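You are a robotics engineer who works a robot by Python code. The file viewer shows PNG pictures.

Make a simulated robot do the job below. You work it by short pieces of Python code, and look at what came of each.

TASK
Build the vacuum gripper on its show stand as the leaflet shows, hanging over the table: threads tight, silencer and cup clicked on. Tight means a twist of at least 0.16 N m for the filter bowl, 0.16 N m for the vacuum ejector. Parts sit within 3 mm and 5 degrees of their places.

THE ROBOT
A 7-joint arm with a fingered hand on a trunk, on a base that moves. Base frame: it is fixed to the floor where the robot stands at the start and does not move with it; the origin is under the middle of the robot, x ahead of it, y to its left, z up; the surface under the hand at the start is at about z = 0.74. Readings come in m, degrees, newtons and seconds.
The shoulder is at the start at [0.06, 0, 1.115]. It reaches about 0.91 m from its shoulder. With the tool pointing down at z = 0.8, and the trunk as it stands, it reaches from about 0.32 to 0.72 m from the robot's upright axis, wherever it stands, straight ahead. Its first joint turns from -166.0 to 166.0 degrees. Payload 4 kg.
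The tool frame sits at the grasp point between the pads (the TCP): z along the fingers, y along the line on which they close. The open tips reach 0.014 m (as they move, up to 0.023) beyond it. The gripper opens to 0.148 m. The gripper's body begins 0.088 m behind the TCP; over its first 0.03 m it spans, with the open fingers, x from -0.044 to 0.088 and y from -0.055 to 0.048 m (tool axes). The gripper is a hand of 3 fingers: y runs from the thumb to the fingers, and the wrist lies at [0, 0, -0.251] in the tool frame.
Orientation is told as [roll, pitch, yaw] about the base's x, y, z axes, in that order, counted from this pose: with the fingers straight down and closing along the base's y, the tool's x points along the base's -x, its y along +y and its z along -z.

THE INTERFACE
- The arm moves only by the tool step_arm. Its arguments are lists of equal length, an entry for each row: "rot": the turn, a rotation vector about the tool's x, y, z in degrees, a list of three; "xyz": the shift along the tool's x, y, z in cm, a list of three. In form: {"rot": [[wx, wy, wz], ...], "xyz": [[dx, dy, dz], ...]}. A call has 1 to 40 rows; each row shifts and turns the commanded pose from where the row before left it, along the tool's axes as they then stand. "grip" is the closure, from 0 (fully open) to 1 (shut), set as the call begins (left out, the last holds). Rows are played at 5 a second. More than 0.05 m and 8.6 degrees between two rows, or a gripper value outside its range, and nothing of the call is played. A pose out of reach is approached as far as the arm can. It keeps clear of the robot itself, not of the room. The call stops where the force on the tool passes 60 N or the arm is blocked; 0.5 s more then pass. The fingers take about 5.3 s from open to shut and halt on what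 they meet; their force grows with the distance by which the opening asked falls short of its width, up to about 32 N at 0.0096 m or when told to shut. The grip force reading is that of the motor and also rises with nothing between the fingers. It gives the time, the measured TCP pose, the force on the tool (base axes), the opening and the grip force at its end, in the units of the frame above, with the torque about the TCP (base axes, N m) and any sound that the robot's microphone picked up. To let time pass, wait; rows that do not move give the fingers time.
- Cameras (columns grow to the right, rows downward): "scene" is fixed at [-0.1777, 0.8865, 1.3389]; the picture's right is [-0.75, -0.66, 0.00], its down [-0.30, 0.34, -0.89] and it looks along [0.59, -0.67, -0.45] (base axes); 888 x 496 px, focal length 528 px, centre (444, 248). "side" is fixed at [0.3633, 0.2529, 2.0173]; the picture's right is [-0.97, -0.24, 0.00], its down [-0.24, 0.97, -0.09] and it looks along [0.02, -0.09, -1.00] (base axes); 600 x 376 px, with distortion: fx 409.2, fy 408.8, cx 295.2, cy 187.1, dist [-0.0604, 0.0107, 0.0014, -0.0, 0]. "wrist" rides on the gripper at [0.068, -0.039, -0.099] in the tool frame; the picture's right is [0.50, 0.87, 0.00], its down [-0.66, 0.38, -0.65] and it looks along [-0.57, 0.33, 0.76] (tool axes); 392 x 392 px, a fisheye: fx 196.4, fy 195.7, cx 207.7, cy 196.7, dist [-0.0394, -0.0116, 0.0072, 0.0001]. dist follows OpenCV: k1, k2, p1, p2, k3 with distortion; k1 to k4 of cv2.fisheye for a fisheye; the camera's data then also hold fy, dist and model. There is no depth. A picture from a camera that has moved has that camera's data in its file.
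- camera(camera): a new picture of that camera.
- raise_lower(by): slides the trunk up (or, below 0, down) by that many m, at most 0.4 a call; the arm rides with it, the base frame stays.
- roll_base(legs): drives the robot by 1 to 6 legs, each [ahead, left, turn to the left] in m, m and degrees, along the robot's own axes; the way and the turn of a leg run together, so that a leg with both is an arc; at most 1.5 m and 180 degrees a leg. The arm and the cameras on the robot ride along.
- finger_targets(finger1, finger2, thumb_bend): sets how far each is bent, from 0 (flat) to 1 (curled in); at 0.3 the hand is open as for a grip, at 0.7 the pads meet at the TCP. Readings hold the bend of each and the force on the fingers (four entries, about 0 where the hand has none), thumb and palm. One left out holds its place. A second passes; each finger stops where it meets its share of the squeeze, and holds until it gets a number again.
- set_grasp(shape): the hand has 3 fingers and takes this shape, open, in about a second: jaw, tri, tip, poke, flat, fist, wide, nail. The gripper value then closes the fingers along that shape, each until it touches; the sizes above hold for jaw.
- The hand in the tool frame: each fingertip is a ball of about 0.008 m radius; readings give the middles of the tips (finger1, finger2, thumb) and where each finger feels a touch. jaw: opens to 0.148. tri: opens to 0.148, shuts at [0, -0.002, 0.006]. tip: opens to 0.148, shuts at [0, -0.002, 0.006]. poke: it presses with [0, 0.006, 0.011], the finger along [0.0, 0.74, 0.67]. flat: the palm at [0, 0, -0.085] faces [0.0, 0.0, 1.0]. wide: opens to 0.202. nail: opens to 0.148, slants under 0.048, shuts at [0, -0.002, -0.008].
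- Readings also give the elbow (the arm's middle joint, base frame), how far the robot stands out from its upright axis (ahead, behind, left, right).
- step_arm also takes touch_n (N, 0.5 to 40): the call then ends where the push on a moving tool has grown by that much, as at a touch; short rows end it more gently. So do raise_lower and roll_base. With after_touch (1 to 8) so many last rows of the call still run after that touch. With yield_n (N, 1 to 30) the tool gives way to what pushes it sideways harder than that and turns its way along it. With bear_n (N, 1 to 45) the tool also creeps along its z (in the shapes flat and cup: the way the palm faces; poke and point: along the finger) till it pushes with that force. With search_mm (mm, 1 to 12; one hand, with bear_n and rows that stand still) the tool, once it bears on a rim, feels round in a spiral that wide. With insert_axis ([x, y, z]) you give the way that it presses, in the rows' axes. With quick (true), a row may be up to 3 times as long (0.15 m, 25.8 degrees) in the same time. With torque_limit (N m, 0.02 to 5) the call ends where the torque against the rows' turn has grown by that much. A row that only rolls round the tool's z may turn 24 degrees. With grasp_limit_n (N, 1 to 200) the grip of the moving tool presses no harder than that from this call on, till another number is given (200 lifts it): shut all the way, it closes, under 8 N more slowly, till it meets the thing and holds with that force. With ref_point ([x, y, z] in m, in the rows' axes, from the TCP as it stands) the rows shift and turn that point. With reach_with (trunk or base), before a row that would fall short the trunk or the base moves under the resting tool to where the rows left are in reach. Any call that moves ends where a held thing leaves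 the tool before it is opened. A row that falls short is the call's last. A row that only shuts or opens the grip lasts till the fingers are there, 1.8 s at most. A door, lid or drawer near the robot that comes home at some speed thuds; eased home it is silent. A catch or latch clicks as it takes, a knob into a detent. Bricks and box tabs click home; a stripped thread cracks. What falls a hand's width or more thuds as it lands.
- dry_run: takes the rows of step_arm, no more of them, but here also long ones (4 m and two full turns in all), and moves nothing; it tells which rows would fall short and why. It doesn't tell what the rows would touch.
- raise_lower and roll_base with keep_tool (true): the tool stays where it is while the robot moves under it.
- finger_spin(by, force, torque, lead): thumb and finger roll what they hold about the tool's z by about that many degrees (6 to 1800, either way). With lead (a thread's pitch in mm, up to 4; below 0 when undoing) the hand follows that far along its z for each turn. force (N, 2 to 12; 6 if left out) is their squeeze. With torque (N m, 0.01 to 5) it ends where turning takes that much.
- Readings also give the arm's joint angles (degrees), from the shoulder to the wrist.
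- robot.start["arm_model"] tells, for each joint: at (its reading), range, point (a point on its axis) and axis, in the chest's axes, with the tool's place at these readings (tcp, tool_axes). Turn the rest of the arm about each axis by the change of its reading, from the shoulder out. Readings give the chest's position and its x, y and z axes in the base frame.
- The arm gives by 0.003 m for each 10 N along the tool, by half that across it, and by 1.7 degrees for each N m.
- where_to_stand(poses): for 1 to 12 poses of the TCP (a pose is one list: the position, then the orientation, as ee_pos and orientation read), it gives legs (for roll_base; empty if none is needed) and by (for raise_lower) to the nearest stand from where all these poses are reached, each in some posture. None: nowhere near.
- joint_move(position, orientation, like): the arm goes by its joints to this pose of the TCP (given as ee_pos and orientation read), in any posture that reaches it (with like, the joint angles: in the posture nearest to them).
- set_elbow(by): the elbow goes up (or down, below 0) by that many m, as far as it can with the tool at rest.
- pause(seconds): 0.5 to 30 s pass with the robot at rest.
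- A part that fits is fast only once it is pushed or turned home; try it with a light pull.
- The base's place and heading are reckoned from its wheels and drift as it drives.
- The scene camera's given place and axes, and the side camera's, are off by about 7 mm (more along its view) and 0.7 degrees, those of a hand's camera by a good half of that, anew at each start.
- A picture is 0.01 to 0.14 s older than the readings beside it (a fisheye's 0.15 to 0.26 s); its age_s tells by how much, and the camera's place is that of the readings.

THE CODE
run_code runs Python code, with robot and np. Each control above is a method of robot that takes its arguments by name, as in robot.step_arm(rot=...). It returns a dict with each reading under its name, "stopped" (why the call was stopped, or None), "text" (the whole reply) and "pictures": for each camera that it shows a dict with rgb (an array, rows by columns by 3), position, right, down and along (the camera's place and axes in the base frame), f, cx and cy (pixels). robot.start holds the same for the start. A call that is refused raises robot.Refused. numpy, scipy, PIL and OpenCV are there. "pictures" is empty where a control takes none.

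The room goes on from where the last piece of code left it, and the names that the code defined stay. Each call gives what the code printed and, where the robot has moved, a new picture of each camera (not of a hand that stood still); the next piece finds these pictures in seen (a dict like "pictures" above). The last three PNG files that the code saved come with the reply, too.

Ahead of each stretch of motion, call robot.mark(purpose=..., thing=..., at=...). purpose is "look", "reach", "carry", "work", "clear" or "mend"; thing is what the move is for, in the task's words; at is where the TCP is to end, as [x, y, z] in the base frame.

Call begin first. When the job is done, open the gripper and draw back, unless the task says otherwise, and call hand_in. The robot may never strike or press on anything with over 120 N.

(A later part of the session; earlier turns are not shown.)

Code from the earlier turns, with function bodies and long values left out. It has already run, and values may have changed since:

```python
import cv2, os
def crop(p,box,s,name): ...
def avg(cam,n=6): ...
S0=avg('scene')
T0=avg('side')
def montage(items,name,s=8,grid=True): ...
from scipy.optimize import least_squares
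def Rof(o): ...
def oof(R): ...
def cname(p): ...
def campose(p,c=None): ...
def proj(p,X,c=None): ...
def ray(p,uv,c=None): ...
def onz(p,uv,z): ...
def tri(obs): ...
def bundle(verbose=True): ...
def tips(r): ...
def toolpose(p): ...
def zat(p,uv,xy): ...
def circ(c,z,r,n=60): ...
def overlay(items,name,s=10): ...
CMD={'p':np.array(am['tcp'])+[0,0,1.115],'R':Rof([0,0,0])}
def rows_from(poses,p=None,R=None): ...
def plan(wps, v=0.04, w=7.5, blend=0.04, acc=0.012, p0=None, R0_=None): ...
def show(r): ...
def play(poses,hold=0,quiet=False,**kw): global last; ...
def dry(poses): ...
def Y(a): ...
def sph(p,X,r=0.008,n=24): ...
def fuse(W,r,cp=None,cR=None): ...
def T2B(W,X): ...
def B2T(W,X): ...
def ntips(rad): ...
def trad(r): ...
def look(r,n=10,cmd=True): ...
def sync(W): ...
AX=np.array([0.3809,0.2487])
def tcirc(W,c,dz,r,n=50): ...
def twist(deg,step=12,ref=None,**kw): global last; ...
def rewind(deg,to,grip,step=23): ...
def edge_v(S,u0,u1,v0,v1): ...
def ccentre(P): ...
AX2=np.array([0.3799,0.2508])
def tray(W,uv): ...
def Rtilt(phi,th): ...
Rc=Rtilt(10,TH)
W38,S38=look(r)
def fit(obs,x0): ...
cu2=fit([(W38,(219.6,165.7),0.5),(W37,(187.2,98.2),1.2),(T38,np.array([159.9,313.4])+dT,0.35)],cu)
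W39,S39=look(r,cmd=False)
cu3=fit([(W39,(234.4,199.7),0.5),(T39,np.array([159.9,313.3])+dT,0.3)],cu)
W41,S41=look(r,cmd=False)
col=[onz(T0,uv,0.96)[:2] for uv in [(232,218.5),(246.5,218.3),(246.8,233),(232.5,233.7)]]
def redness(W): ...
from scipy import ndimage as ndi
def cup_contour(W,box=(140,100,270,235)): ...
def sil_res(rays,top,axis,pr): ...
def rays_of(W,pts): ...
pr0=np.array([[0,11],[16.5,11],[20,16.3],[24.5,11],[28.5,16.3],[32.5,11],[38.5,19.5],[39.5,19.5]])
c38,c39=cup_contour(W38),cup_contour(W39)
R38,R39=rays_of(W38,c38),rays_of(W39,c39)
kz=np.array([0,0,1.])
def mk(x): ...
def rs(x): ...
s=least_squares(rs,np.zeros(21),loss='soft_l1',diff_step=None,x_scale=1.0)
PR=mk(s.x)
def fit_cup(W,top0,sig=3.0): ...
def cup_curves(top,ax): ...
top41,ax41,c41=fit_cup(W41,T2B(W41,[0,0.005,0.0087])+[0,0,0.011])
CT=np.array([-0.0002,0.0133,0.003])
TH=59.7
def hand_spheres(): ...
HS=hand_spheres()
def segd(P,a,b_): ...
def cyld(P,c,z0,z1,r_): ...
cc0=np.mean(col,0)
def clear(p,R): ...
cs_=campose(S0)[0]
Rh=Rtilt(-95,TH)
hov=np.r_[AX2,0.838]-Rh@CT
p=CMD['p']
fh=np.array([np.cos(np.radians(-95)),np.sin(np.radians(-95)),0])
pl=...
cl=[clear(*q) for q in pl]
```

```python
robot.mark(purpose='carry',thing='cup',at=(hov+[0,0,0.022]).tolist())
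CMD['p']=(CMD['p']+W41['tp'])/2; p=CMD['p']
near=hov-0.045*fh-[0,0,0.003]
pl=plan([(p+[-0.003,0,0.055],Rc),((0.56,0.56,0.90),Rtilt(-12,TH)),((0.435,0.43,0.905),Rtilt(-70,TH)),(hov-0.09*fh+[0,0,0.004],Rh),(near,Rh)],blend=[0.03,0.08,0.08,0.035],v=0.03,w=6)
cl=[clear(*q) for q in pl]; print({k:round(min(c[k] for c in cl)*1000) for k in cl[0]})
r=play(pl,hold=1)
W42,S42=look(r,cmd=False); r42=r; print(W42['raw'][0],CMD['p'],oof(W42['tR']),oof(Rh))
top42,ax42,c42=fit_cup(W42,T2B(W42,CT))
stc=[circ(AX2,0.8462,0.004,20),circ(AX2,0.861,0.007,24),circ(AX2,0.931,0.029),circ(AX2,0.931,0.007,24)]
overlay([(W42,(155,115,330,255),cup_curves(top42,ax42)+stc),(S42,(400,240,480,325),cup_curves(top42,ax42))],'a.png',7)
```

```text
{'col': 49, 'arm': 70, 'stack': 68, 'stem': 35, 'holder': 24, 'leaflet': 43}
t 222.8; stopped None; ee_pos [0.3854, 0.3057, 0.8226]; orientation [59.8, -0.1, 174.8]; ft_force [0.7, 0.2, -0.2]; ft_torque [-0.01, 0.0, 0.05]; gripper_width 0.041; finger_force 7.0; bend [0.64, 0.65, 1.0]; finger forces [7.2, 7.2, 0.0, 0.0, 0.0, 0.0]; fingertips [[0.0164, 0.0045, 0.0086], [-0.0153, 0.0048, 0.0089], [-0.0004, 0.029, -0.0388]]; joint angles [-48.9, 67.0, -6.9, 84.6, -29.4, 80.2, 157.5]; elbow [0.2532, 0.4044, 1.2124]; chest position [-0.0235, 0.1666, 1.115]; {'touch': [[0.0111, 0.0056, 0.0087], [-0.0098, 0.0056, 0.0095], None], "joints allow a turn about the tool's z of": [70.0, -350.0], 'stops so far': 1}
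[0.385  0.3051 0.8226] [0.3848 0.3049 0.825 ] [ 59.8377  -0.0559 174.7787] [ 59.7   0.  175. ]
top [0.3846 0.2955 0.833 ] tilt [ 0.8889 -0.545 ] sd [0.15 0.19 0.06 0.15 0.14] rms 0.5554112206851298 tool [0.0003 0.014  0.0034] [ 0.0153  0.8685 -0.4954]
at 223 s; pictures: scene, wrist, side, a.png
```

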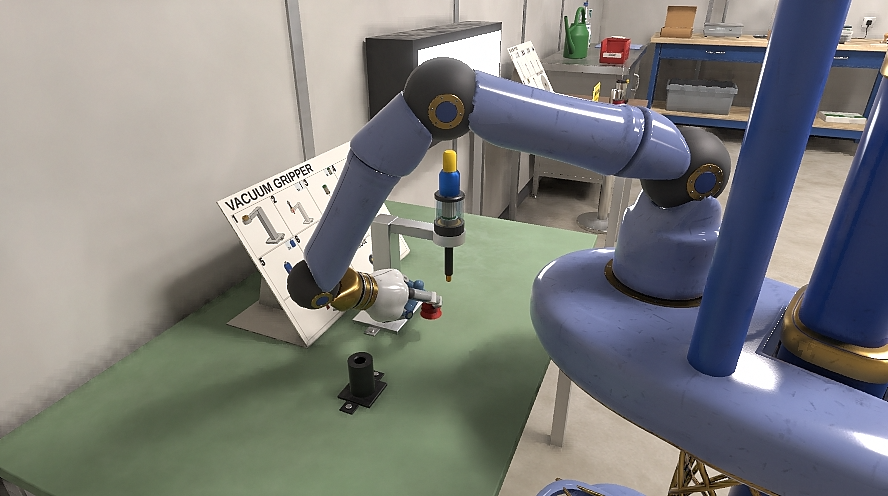

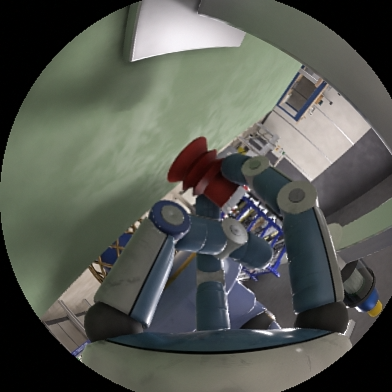

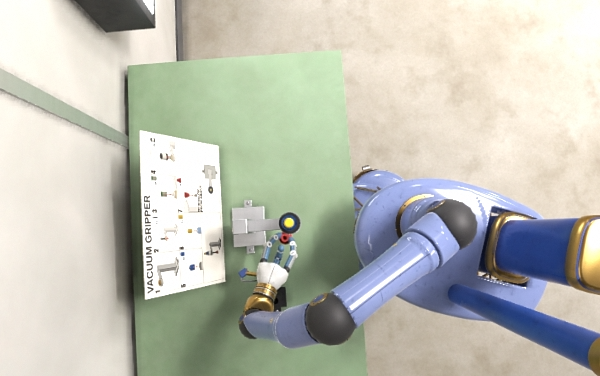

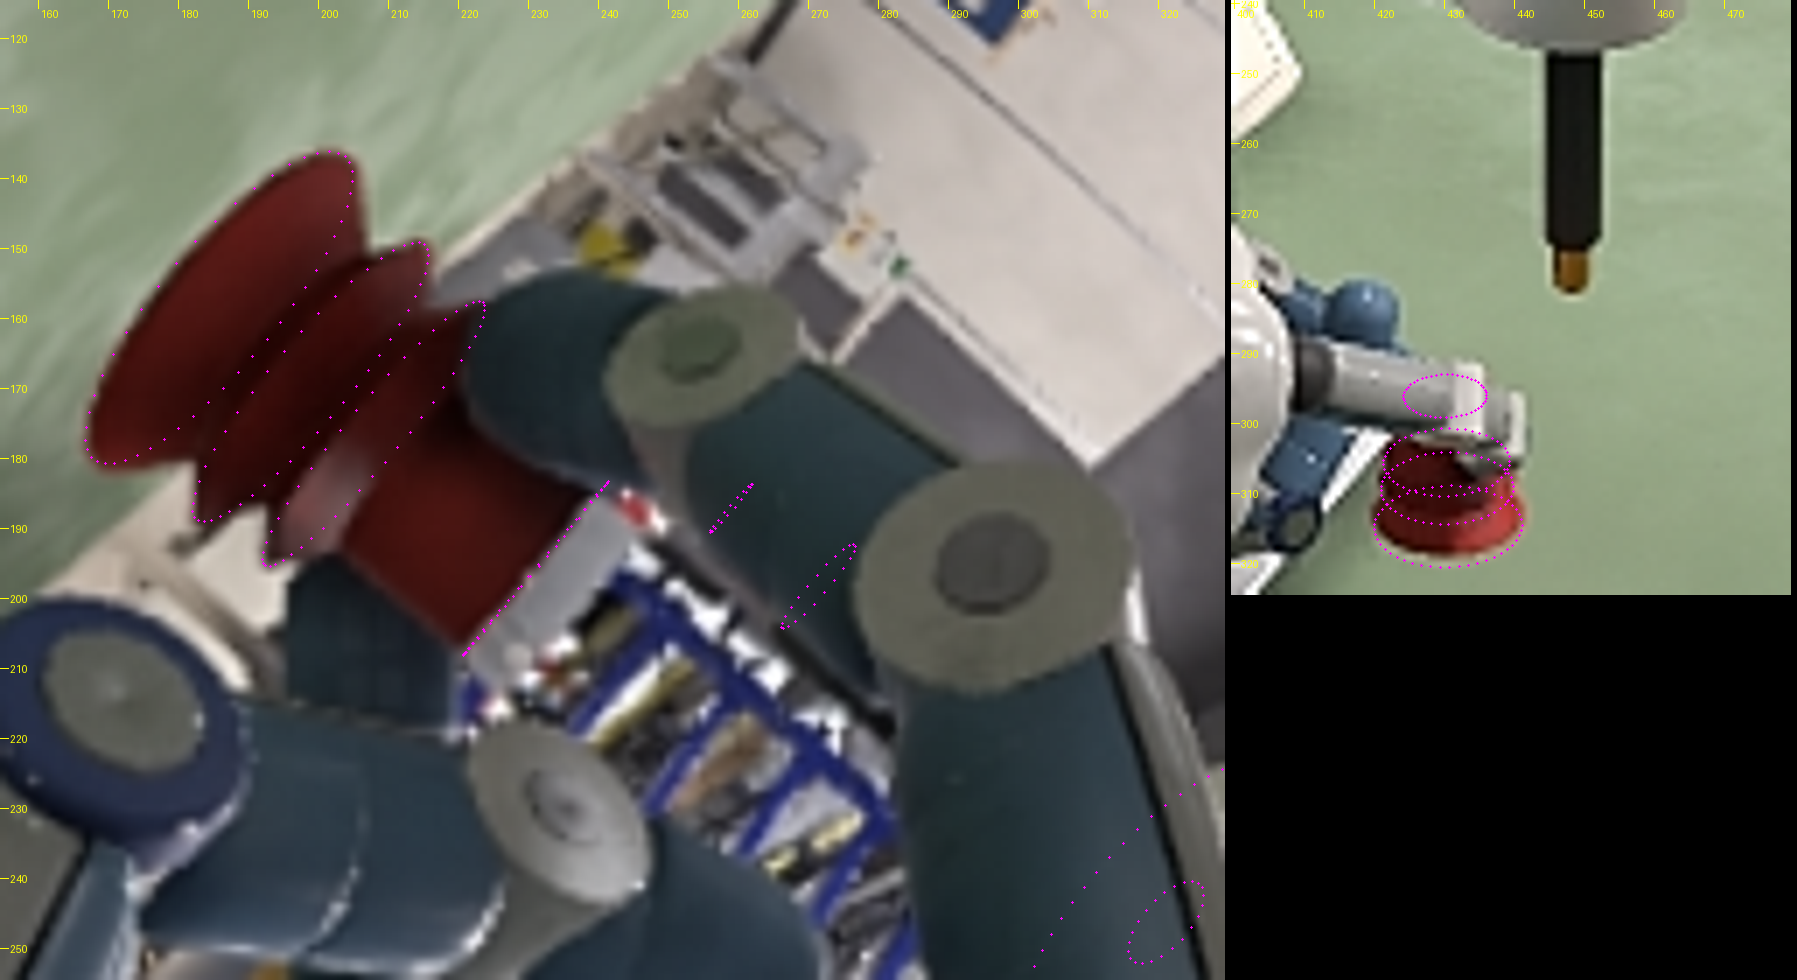

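```python
T42=avg('side',3)
r=play(plan([(hov-[0,0,0.0005],Rh)],v=0.015,acc=0.008),hold=2)
W43,S43=look(r,n=16,cmd=False); r43=r; print(W43['raw'][0],CMD['p'],oof(W43['tR']))
top43,ax43,c43=fit_cup(W43,T2B(W43,CT))
axl=top43+np.outer(np.linspace(0,0.06,16),[0,0,1])
overlay([(W43,(195,165,300,255),cup_curves(top43,ax43)+stc+[axl]),(S43,(420,250,475,315),cup_curves(top43,ax43))],'a.png',11)
overlay([(T42,(270,210,305,255),[top42])],'b.png',14)
```

```text
t 224.2; stopped None; ee_pos [0.3812, 0.26, 0.8262]; orientation [59.8, -0.1, 174.8]; ft_force [0.6, 0.4, 0.0]; ft_torque [0.02, 0.0, 0.01]; gripper_width 0.041; finger_force 7.2; bend [0.64, 0.65, 1.0]; finger forces [7.1, 7.4, 0.0, 0.1, 0.0, 0.1]; fingertips [[0.0164, 0.0045, 0.0086], [-0.0153, 0.0048, 0.0089], [-0.0004, 0.029, -0.0388]]; joint angles [-47.4, 63.8, -9.1, 93.5, -31.3, 73.6, 158.1]; elbow [0.2553, 0.3954, 1.2327]; chest position [-0.0235, 0.1666, 1.115]; {'mean force': [0.0, 0.0, -0.61], 'touch': [[0.0111, 0.0048, 0.0094], [-0.0098, 0.0045, 0.0089], None], "joints allow a turn about the tool's z of": [80.0, -350.0], 'stops so far': 1}
[0.3826 0.2602 0.8257] [0.3809 0.26   0.8275] [ 59.7645  -0.0728 174.7938]
top [0.3813 0.2502 0.8363] tilt [ 0.7958 -0.7269] sd [0.15 0.2  0.06 0.14 0.14] rms 0.6143202454426564 tool [0.0003 0.014  0.0034] [ 0.0137  0.8696 -0.4937]
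at 224 s; pictures: scene, wrist, side, a.png, b.png
```

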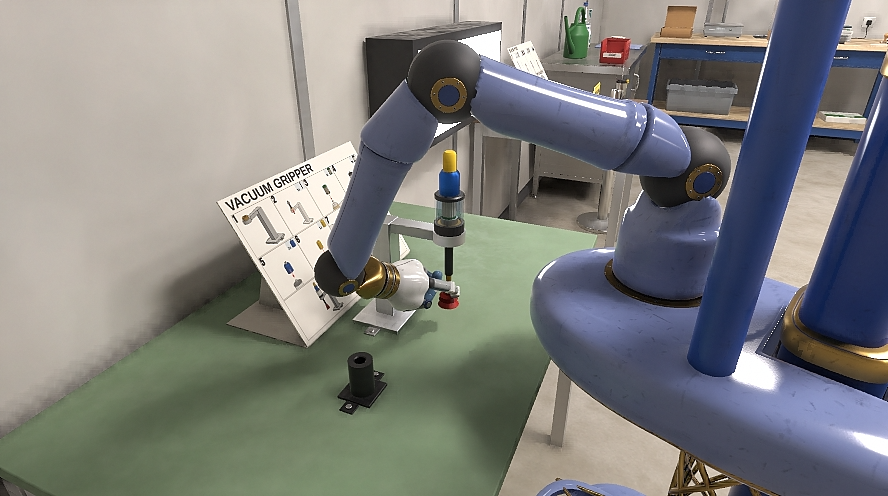

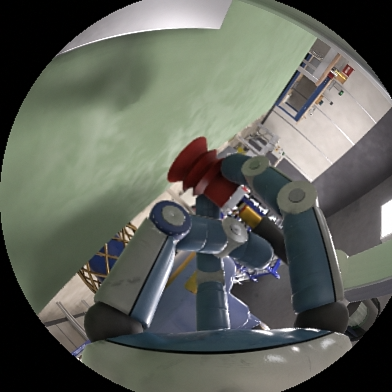

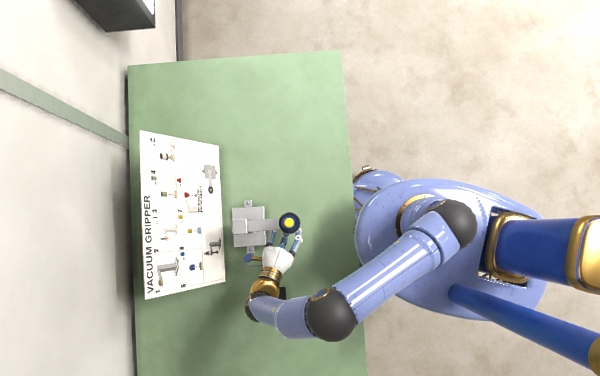

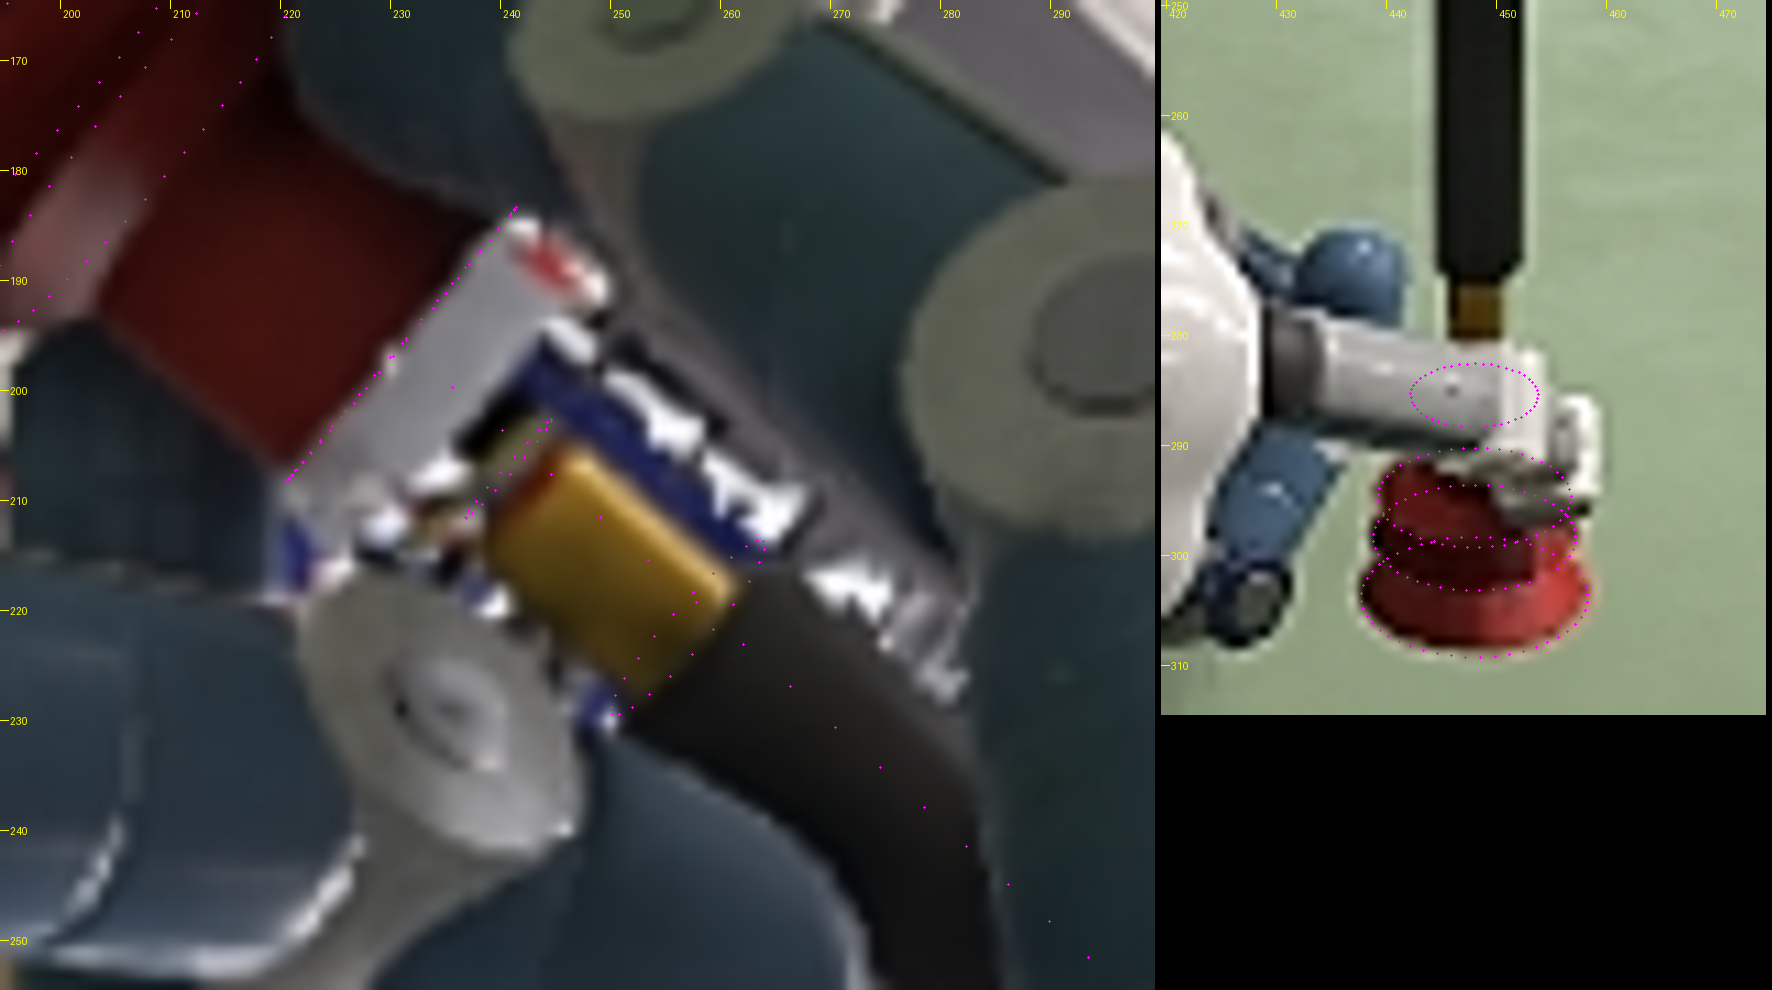

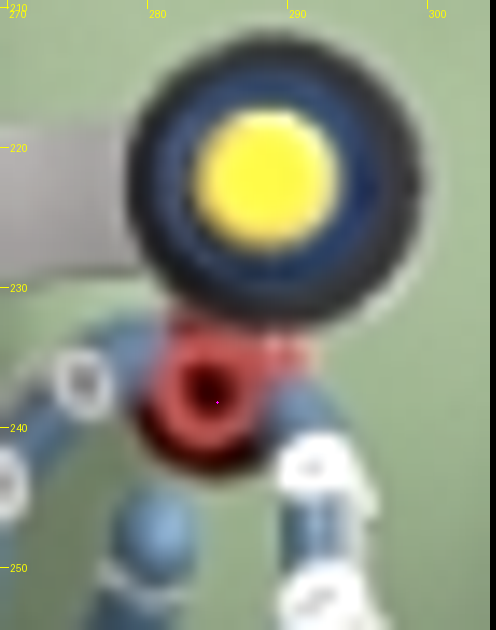

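```python
p=CMD['p']+[-0.0019,0.001,0.009]
r=play(plan([(p,Rh)],v=0.004,acc=0.004),hold=2)
W44,S44=look(r,n=16,cmd=False); r44=r; print(W44['raw'][0],CMD['p'],oof(W44['tR']))
top44,ax44,c44=fit_cup(W44,T2B(W44,CT))
axl=top44+np.outer(np.linspace(0,0.06,31),[0,0,1])
overlay([(W44,(195,165,300,255),cup_curves(top44,ax44)+[axl]),(S44,(420,250,475,315),cup_curves(top44,ax44))],'a.png',11)
```

```text
t 225.5; stopped None; ee_pos [0.381, 0.2608, 0.8364]; orientation [59.8, -0.1, 174.8]; ft_force [-1.6, 0.5, 0.0]; ft_torque [-0.01, 0.04, 0.01]; gripper_width 0.0409; finger_force 7.4; bend [0.64, 0.65, 1.0]; finger forces [7.2, 7.2, 0.1, 0.1, 0.0, 0.0]; fingertips [[0.0164, 0.0045, 0.0086], [-0.0153, 0.0048, 0.0089], [0.0, 0.0288, -0.0379]]; joint angles [-47.7, 62.2, -9.2, 94.5, -31.2, 74.2, 157.8]; elbow [0.2535, 0.3935, 1.2423]; chest position [-0.0234, 0.1666, 1.115]; {'mean force': [0.31, -0.29, -0.18], 'touch': [[0.0108, 0.0048, 0.0084], [-0.01, 0.0055, 0.0091], None], "joints allow a turn about the tool's z of": [80.0, -350.0], 'stops so far': 1}
[0.3804 0.2616 0.8369] [0.379  0.261  0.8365] [ 59.8273  -0.0884 174.7971]
top [0.3804 0.2518 0.8473] tilt [ 0.5476 -0.9035] sd [0.17 0.22 0.07 0.15 0.14] rms 0.6301352309657812 tool [0.0005 0.0139 0.0027] [ 0.0094  0.8718 -0.4897]
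at 226 s; pictures: scene, wrist, side, a.png
```

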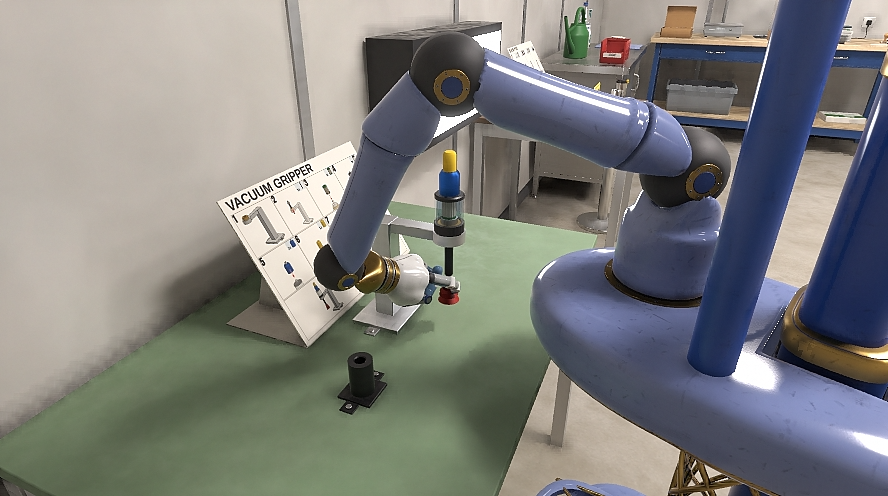

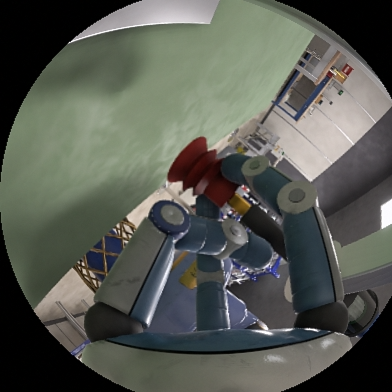

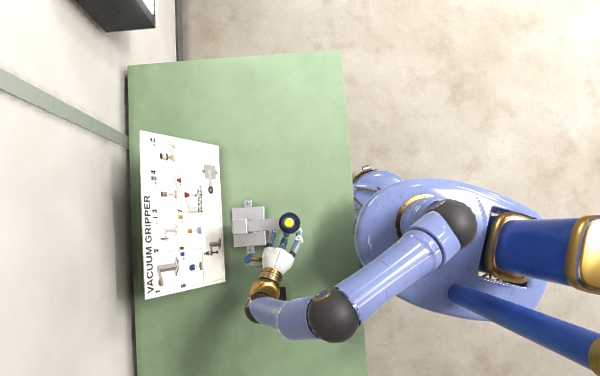

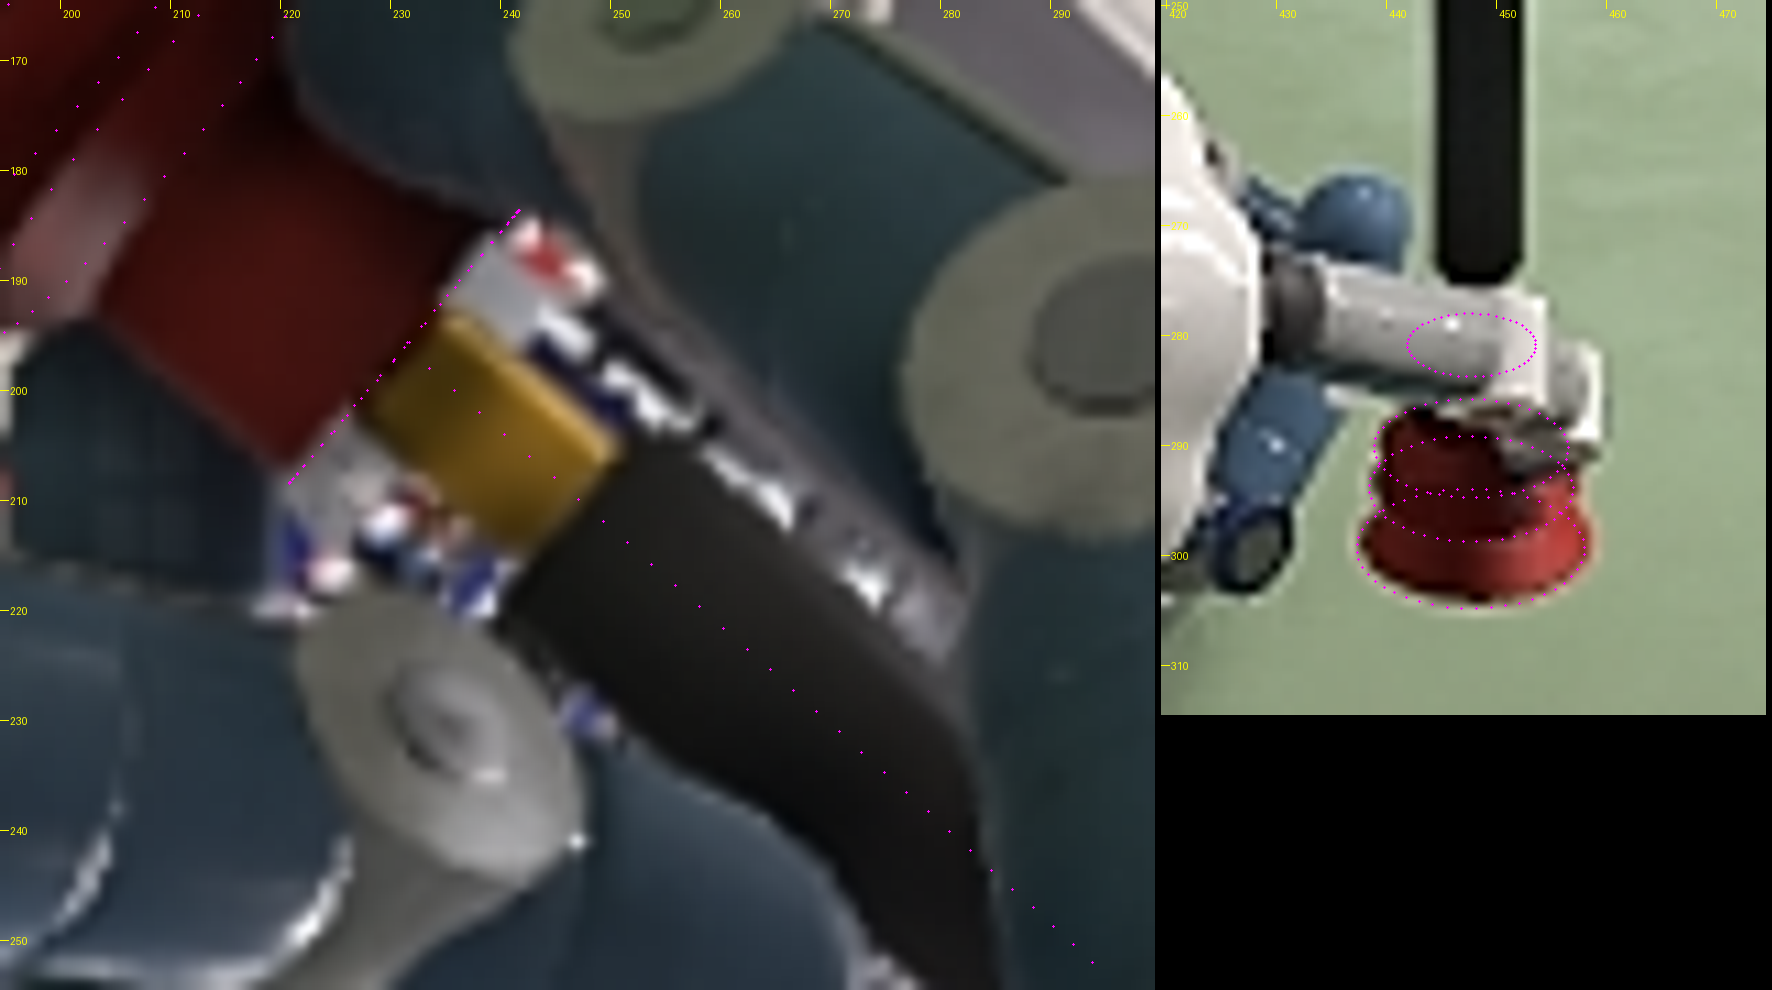

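```python
p=CMD['p'].copy()
robot.mark(purpose='work',thing='cup',at=(p+[0,0,0.016]).tolist())
r=play(plan([(p+[0,-0.0003,0.016],Rh)],v=0.0025,acc=0.004),hold=2,touch_n=6)
W45,S45=look(r,n=12,cmd=False); r45=r; print(W45['raw'][0],CMD['p'],oof(W45['tR']))
if r['stopped']: CMD['p'][2]=W45['tp'][2]
top45,ax45,c45=fit_cup(W45,T2B(W45,CT))
axl=top45+np.outer(np.linspace(0,0.06,31),[0,0,1])
overlay([(W45,(155,120,285,245),cup_curves(top45,ax45)+[axl]),(S45,(420,250,475,315),[])],'a.png',9)
```

```text
t 227.6; stopped None; ee_pos [0.3796, 0.2597, 0.8512]; orientation [59.8, -0.1, 174.8]; ft_force [0.0, 0.2, -0.9]; ft_torque [0.02, -0.05, 0.01]; gripper_width 0.0409; finger_force 7.2; bend [0.64, 0.65, 1.0]; finger forces [6.9, 7.2, 0.0, 0.0, 0.0, 0.0]; fingertips [[0.0164, 0.0045, 0.0086], [-0.0164, 0.0052, 0.0082], [0.0, 0.0288, -0.0379]]; joint angles [-47.9, 59.9, -9.6, 96.0, -31.2, 74.8, 157.2]; elbow [0.2473, 0.393, 1.2537]; chest position [-0.0234, 0.1666, 1.115]; {'mean force': [-0.62, -0.33, -1.92], 'touch': [[0.011, 0.0049, 0.0092], [-0.0101, 0.0041, 0.009], None], "joints allow a turn about the tool's z of": [80.0, -350.0], 'heard': 'snap', 'stops so far': 1}
[0.3805 0.2612 0.8512] [0.379  0.2607 0.8525] [ 59.7521  -0.0893 174.7702]
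top [0.3794 0.2512 0.8614] tilt [-0.019   0.4513] sd [0.17 0.23 0.08 0.15 0.15] rms 0.6124766664311627 tool [0.0002 0.0135 0.0029] [-0.0026  0.8599 -0.5105]
at 228 s; pictures: scene, wrist, side, a.png
```

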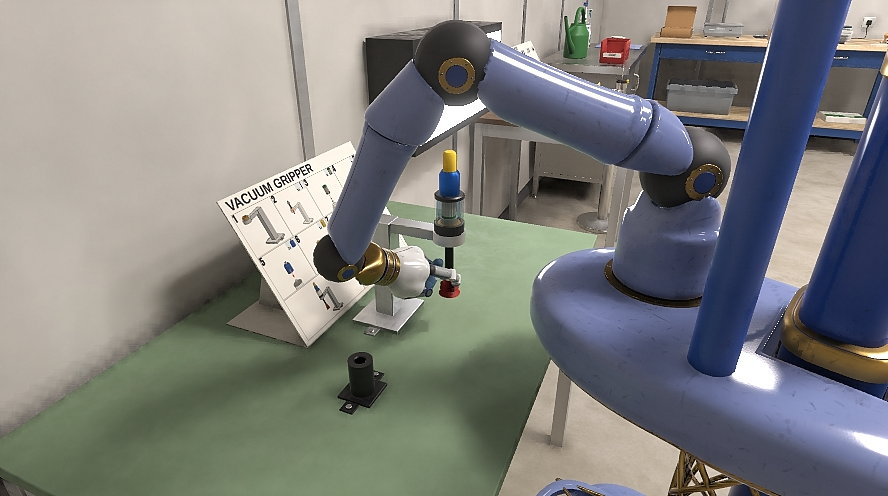

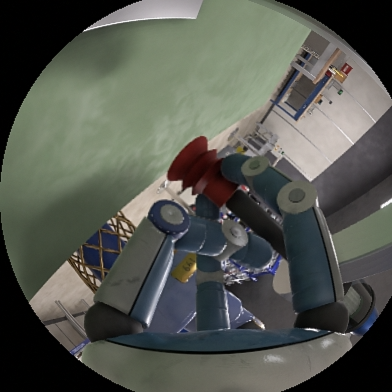

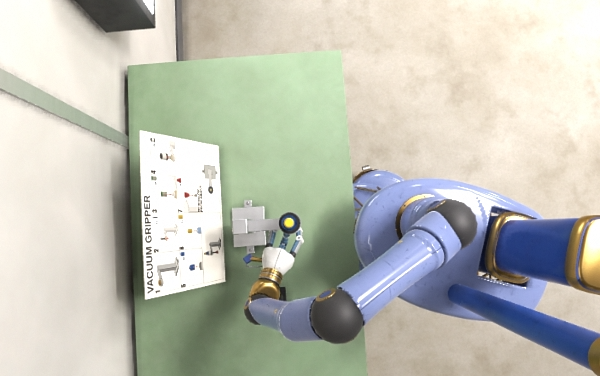

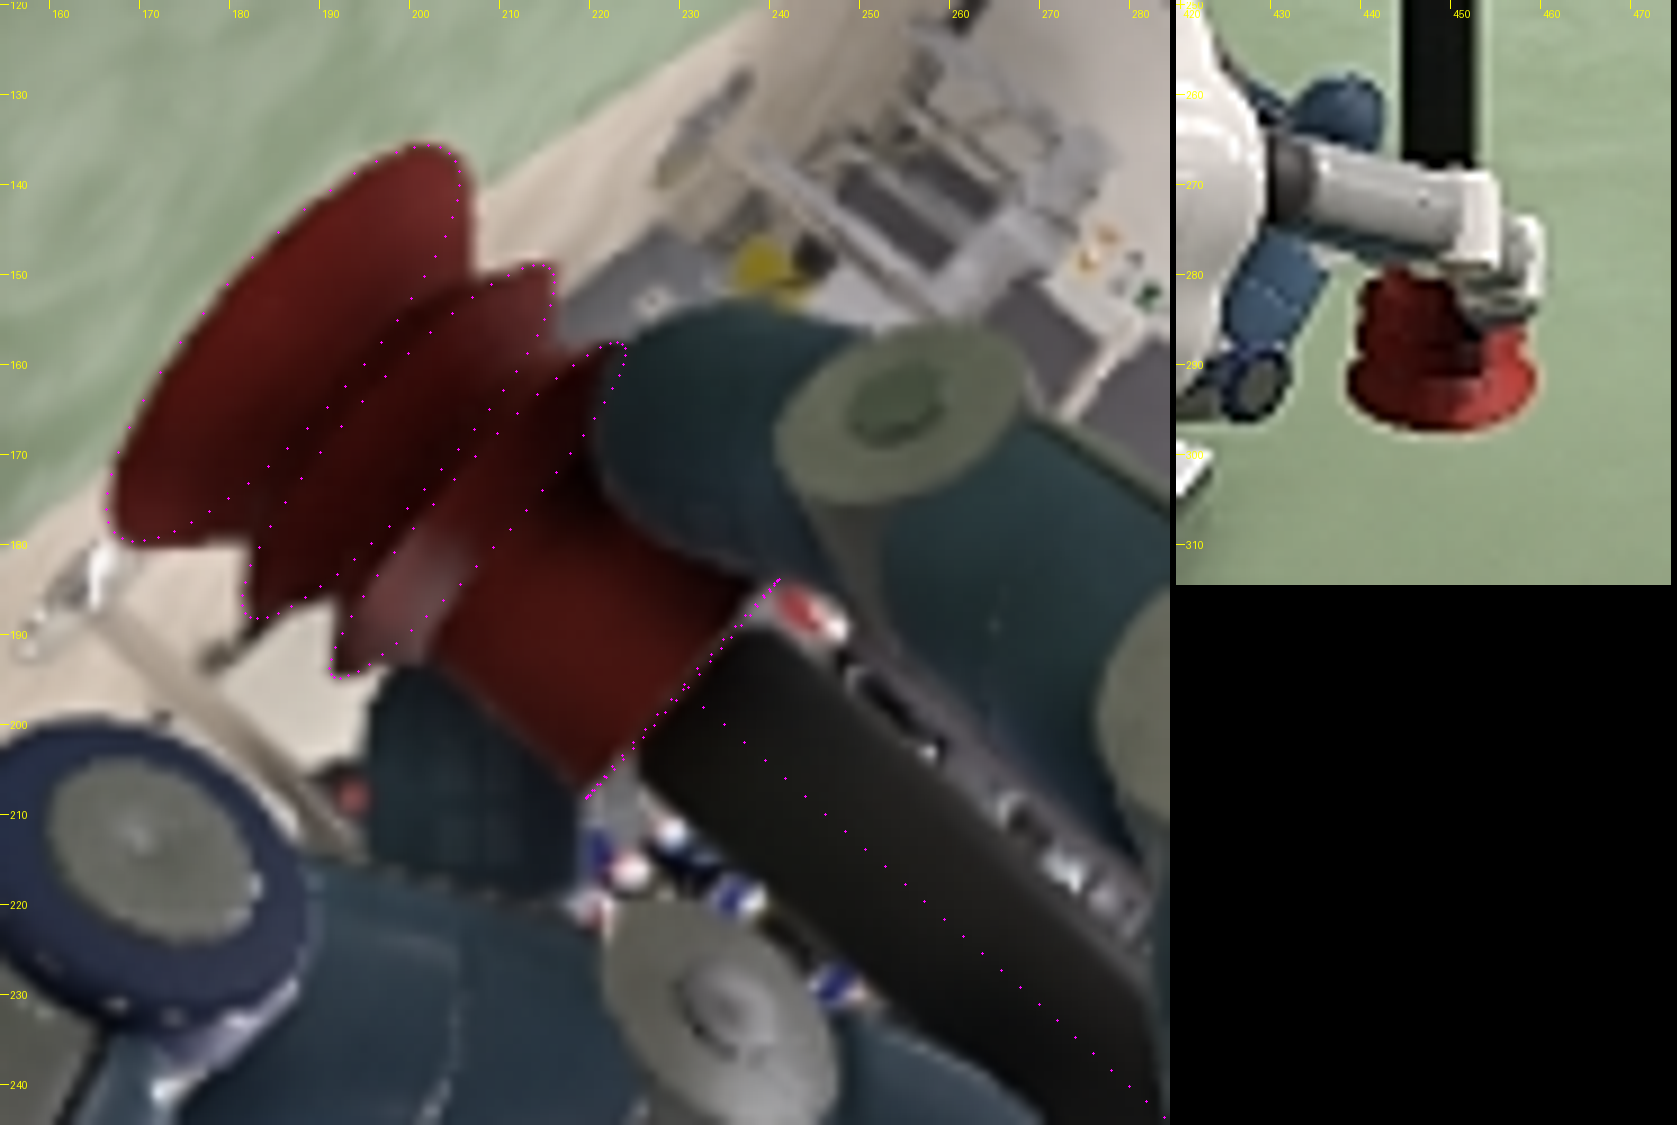

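```python
p=CMD['p'].copy()
r=play([(p-[0,0,0.002],Rh),(p-[0,0,0.0036],Rh)],hold=3)
W46,S46=look(r,n=12,cmd=False)
top46,ax46,c46=fit_cup(W46,T2B(W46,CT))
overlay([(W46,(155,120,285,245),[]),(S46,(420,250,475,315),[])],'a.png',9)
```

```text
t 228.8; stopped None; ee_pos [0.3812, 0.2613, 0.849]; orientation [60.0, 0.0, 174.9]; ft_force [-1.5, 1.1, 2.6]; ft_torque [-0.02, 0.01, 0.01]; gripper_width 0.0405; finger_force 7.3; bend [0.64, 0.64, 1.0]; finger forces [7.3, 7.9, 0.0, 0.0, 0.0, 0.0]; fingertips [[0.016, 0.0065, 0.0086], [-0.0163, 0.0061, 0.0092], [0.0004, 0.0291, -0.0388]]; joint angles [-47.8, 60.5, -9.6, 95.4, -31.2, 74.9, 157.1]; elbow [0.2503, 0.3902, 1.2553]; chest position [-0.0237, 0.1666, 1.115]; {'mean force': [-1.2, 0.92, 2.59], 'touch': [[0.0114, 0.0058, 0.0108], [-0.0091, 0.0061, 0.0089], None], "joints allow a turn about the tool's z of": [80.0, -350.0], 'stops so far': 1}
top [0.3798 0.2518 0.8611] tilt [-0.4666  0.8394] sd [0.18 0.25 0.08 0.16 0.16] rms 0.6142199763924369 tool [-0.0003  0.0153  0.0024] [-0.0094  0.8583 -0.513 ]
at 229 s; pictures: scene, wrist, side, a.png
```

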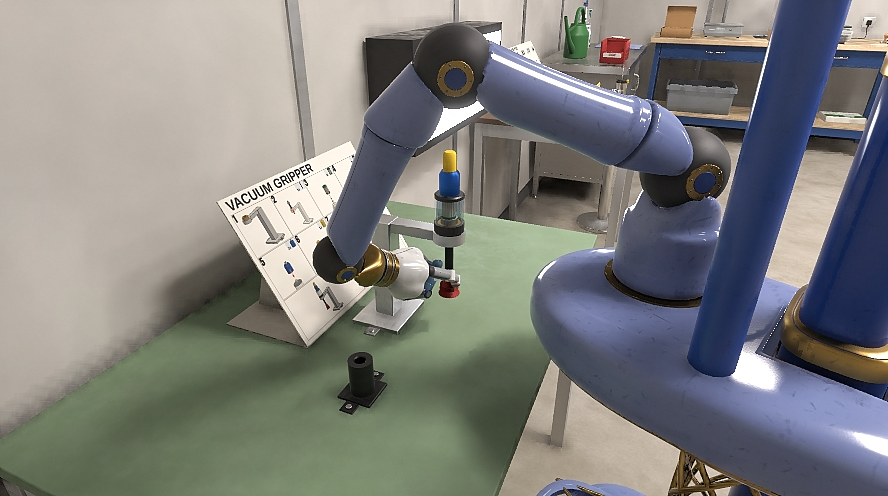

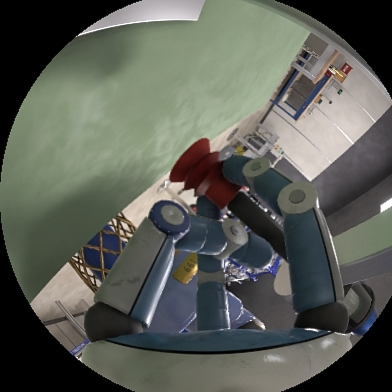

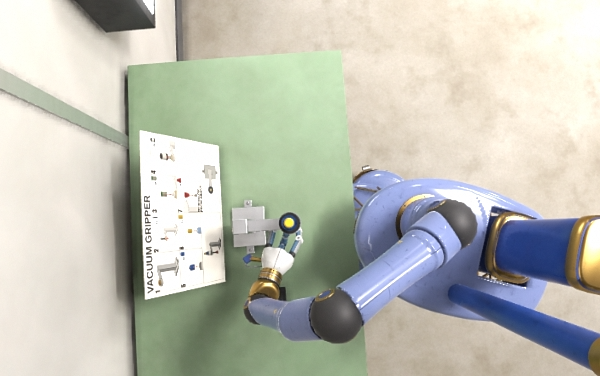

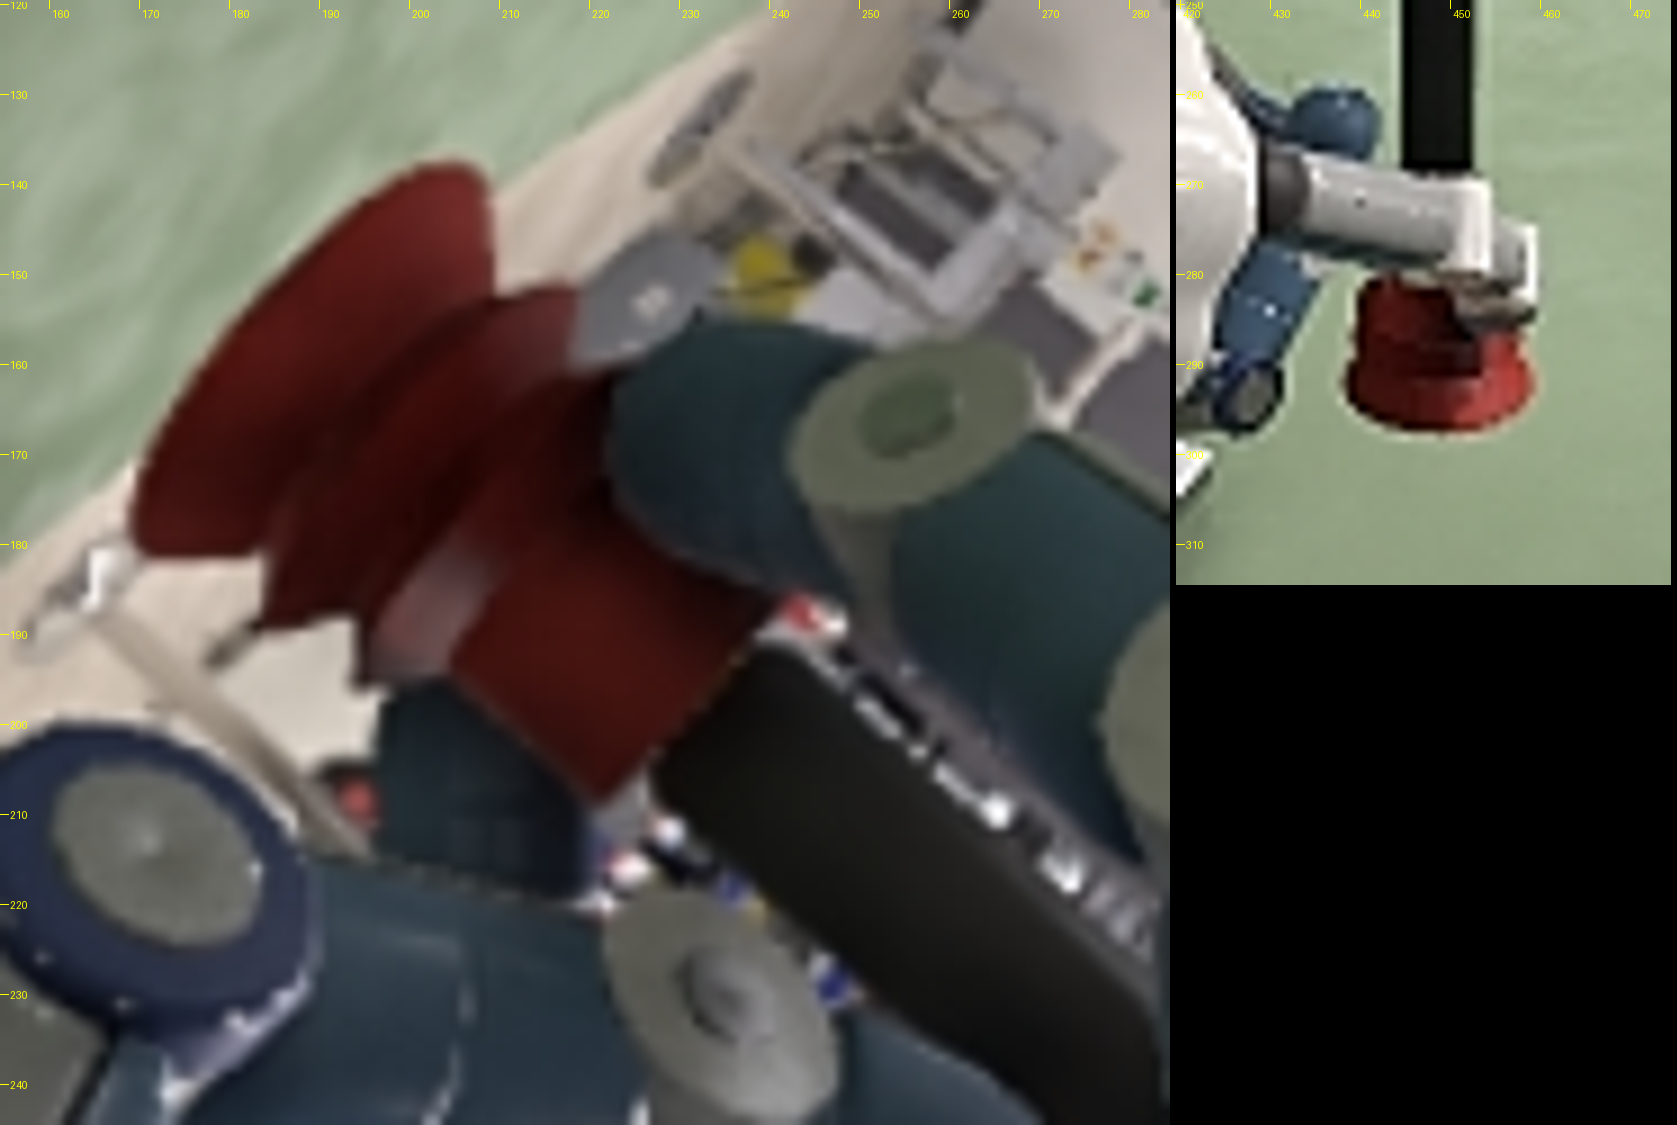

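```python
end=np.array([0.37,0.50,1.02])
robot.mark(purpose='clear',thing='cup',at=end.tolist())
r=robot.finger_targets(finger1=0.54,finger2=0.54); show(r)
if max(r['finger forces'])<1 and r['fingertips'][0][0]>0.026 and r['fingertips'][1][0]<-0.026:
    p=CMD['p'].copy()
    r=play(plan([(p-0.08*fh,Rh),(p-0.15*fh+[0,0,0.06],Rtilt(-92,54))],v=0.03,blend=0.04))
    W47,S47=look(r,cmd=False)
    r=play(plan([(end,Rtilt(-80,30))],v=0.025,w=5),grip=0.0,grasp_limit_n=200)
    if r['gripper_width']<0.14: r=play([],hold=1,grip=0.0)
    S48=avg('scene',3); T48=avg('side',3)
    overlay([(S48,(405,140,495,310),[]),(T48,(220,190,320,260),[])],'a.png',6)
    crop(W47,(130,110,392,330),4,'b.png')
```

```text
t 229.9; stopped None; ee_pos [0.3814, 0.2612, 0.8482]; orientation [59.7, 0.0, 174.9]; ft_force [-0.4, -0.5, 0.3]; ft_torque [-0.03, 0.02, 0.0]; gripper_width 0.0412; finger_force 0.0; bend [0.54, 0.54, 1.0]; finger forces [0.0, 0.0, 0.0, 0.0, 0.0, 0.0]; fingertips [[0.0335, 0.0183, 0.006], [-0.0331, 0.0184, 0.0057], [0.0004, 0.0291, -0.0388]]; joint angles [-47.8, 60.5, -9.6, 95.4, -31.2, 74.7, 157.1]; elbow [0.2503, 0.3902, 1.2553]; chest position [-0.0235, 0.1666, 1.115]; {'mean force': [-0.4, 0.44, 0.62], 'stops so far': 1}
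t 232.0; stopped None; ee_pos [0.392, 0.4113, 0.9083]; orientation [53.9, 0.0, 178.2]; ft_force [0.6, 0.6, -0.7]; ft_torque [0.02, 0.0, 0.04]; gripper_width 0.0411; finger_force 0.1; bend [0.54, 0.54, 1.0]; finger forces [0.1, 0.1, 0.0, 0.1, 0.0, 0.0]; fingertips [[0.0335, 0.0183, 0.006], [-0.033, 0.0192, 0.0058], [0.0004, 0.0291, -0.0388]]; joint angles [-53.7, 61.1, -4.6, 71.5, -26.3, 93.3, 151.4]; elbow [0.2236, 0.4167, 1.2487]; chest position [-0.024, 0.1661, 1.1159]; {"joints allow a turn about the tool's z of": [80.0, -340.0], 'stops so far': 1}
t 234.1; stopped None; ee_pos [0.3721, 0.5021, 1.0202]; orientation [29.9, -0.1, -170.1]; ft_force [-0.2, 1.0, 0.5]; ft_torque [-0.04, 0.0, -0.02]; gripper_width 0.1477; finger_force 0.0; bend [0.3, 0.3, 0.3]; finger forces [0.0, 0.0, 0.0, 0.1, 0.0, 0.0]; fingertips [[0.0701, 0.0413, 0.0061], [-0.0705, 0.0413, 0.0048], [-0.0006, -0.082, 0.006]]; joint angles [-53.1, 40.8, 4.1, 75.2, -22.6, 87.2, 142.5]; elbow [0.1855, 0.366, 1.3469]; chest position [-0.0245, 0.1673, 1.1157]; {"joints allow a turn about the tool's z of": [80.0, -340.0], 'stops so far': 1}
at 234 s; pictures: scene, wrist, side, a.png, b.png
```

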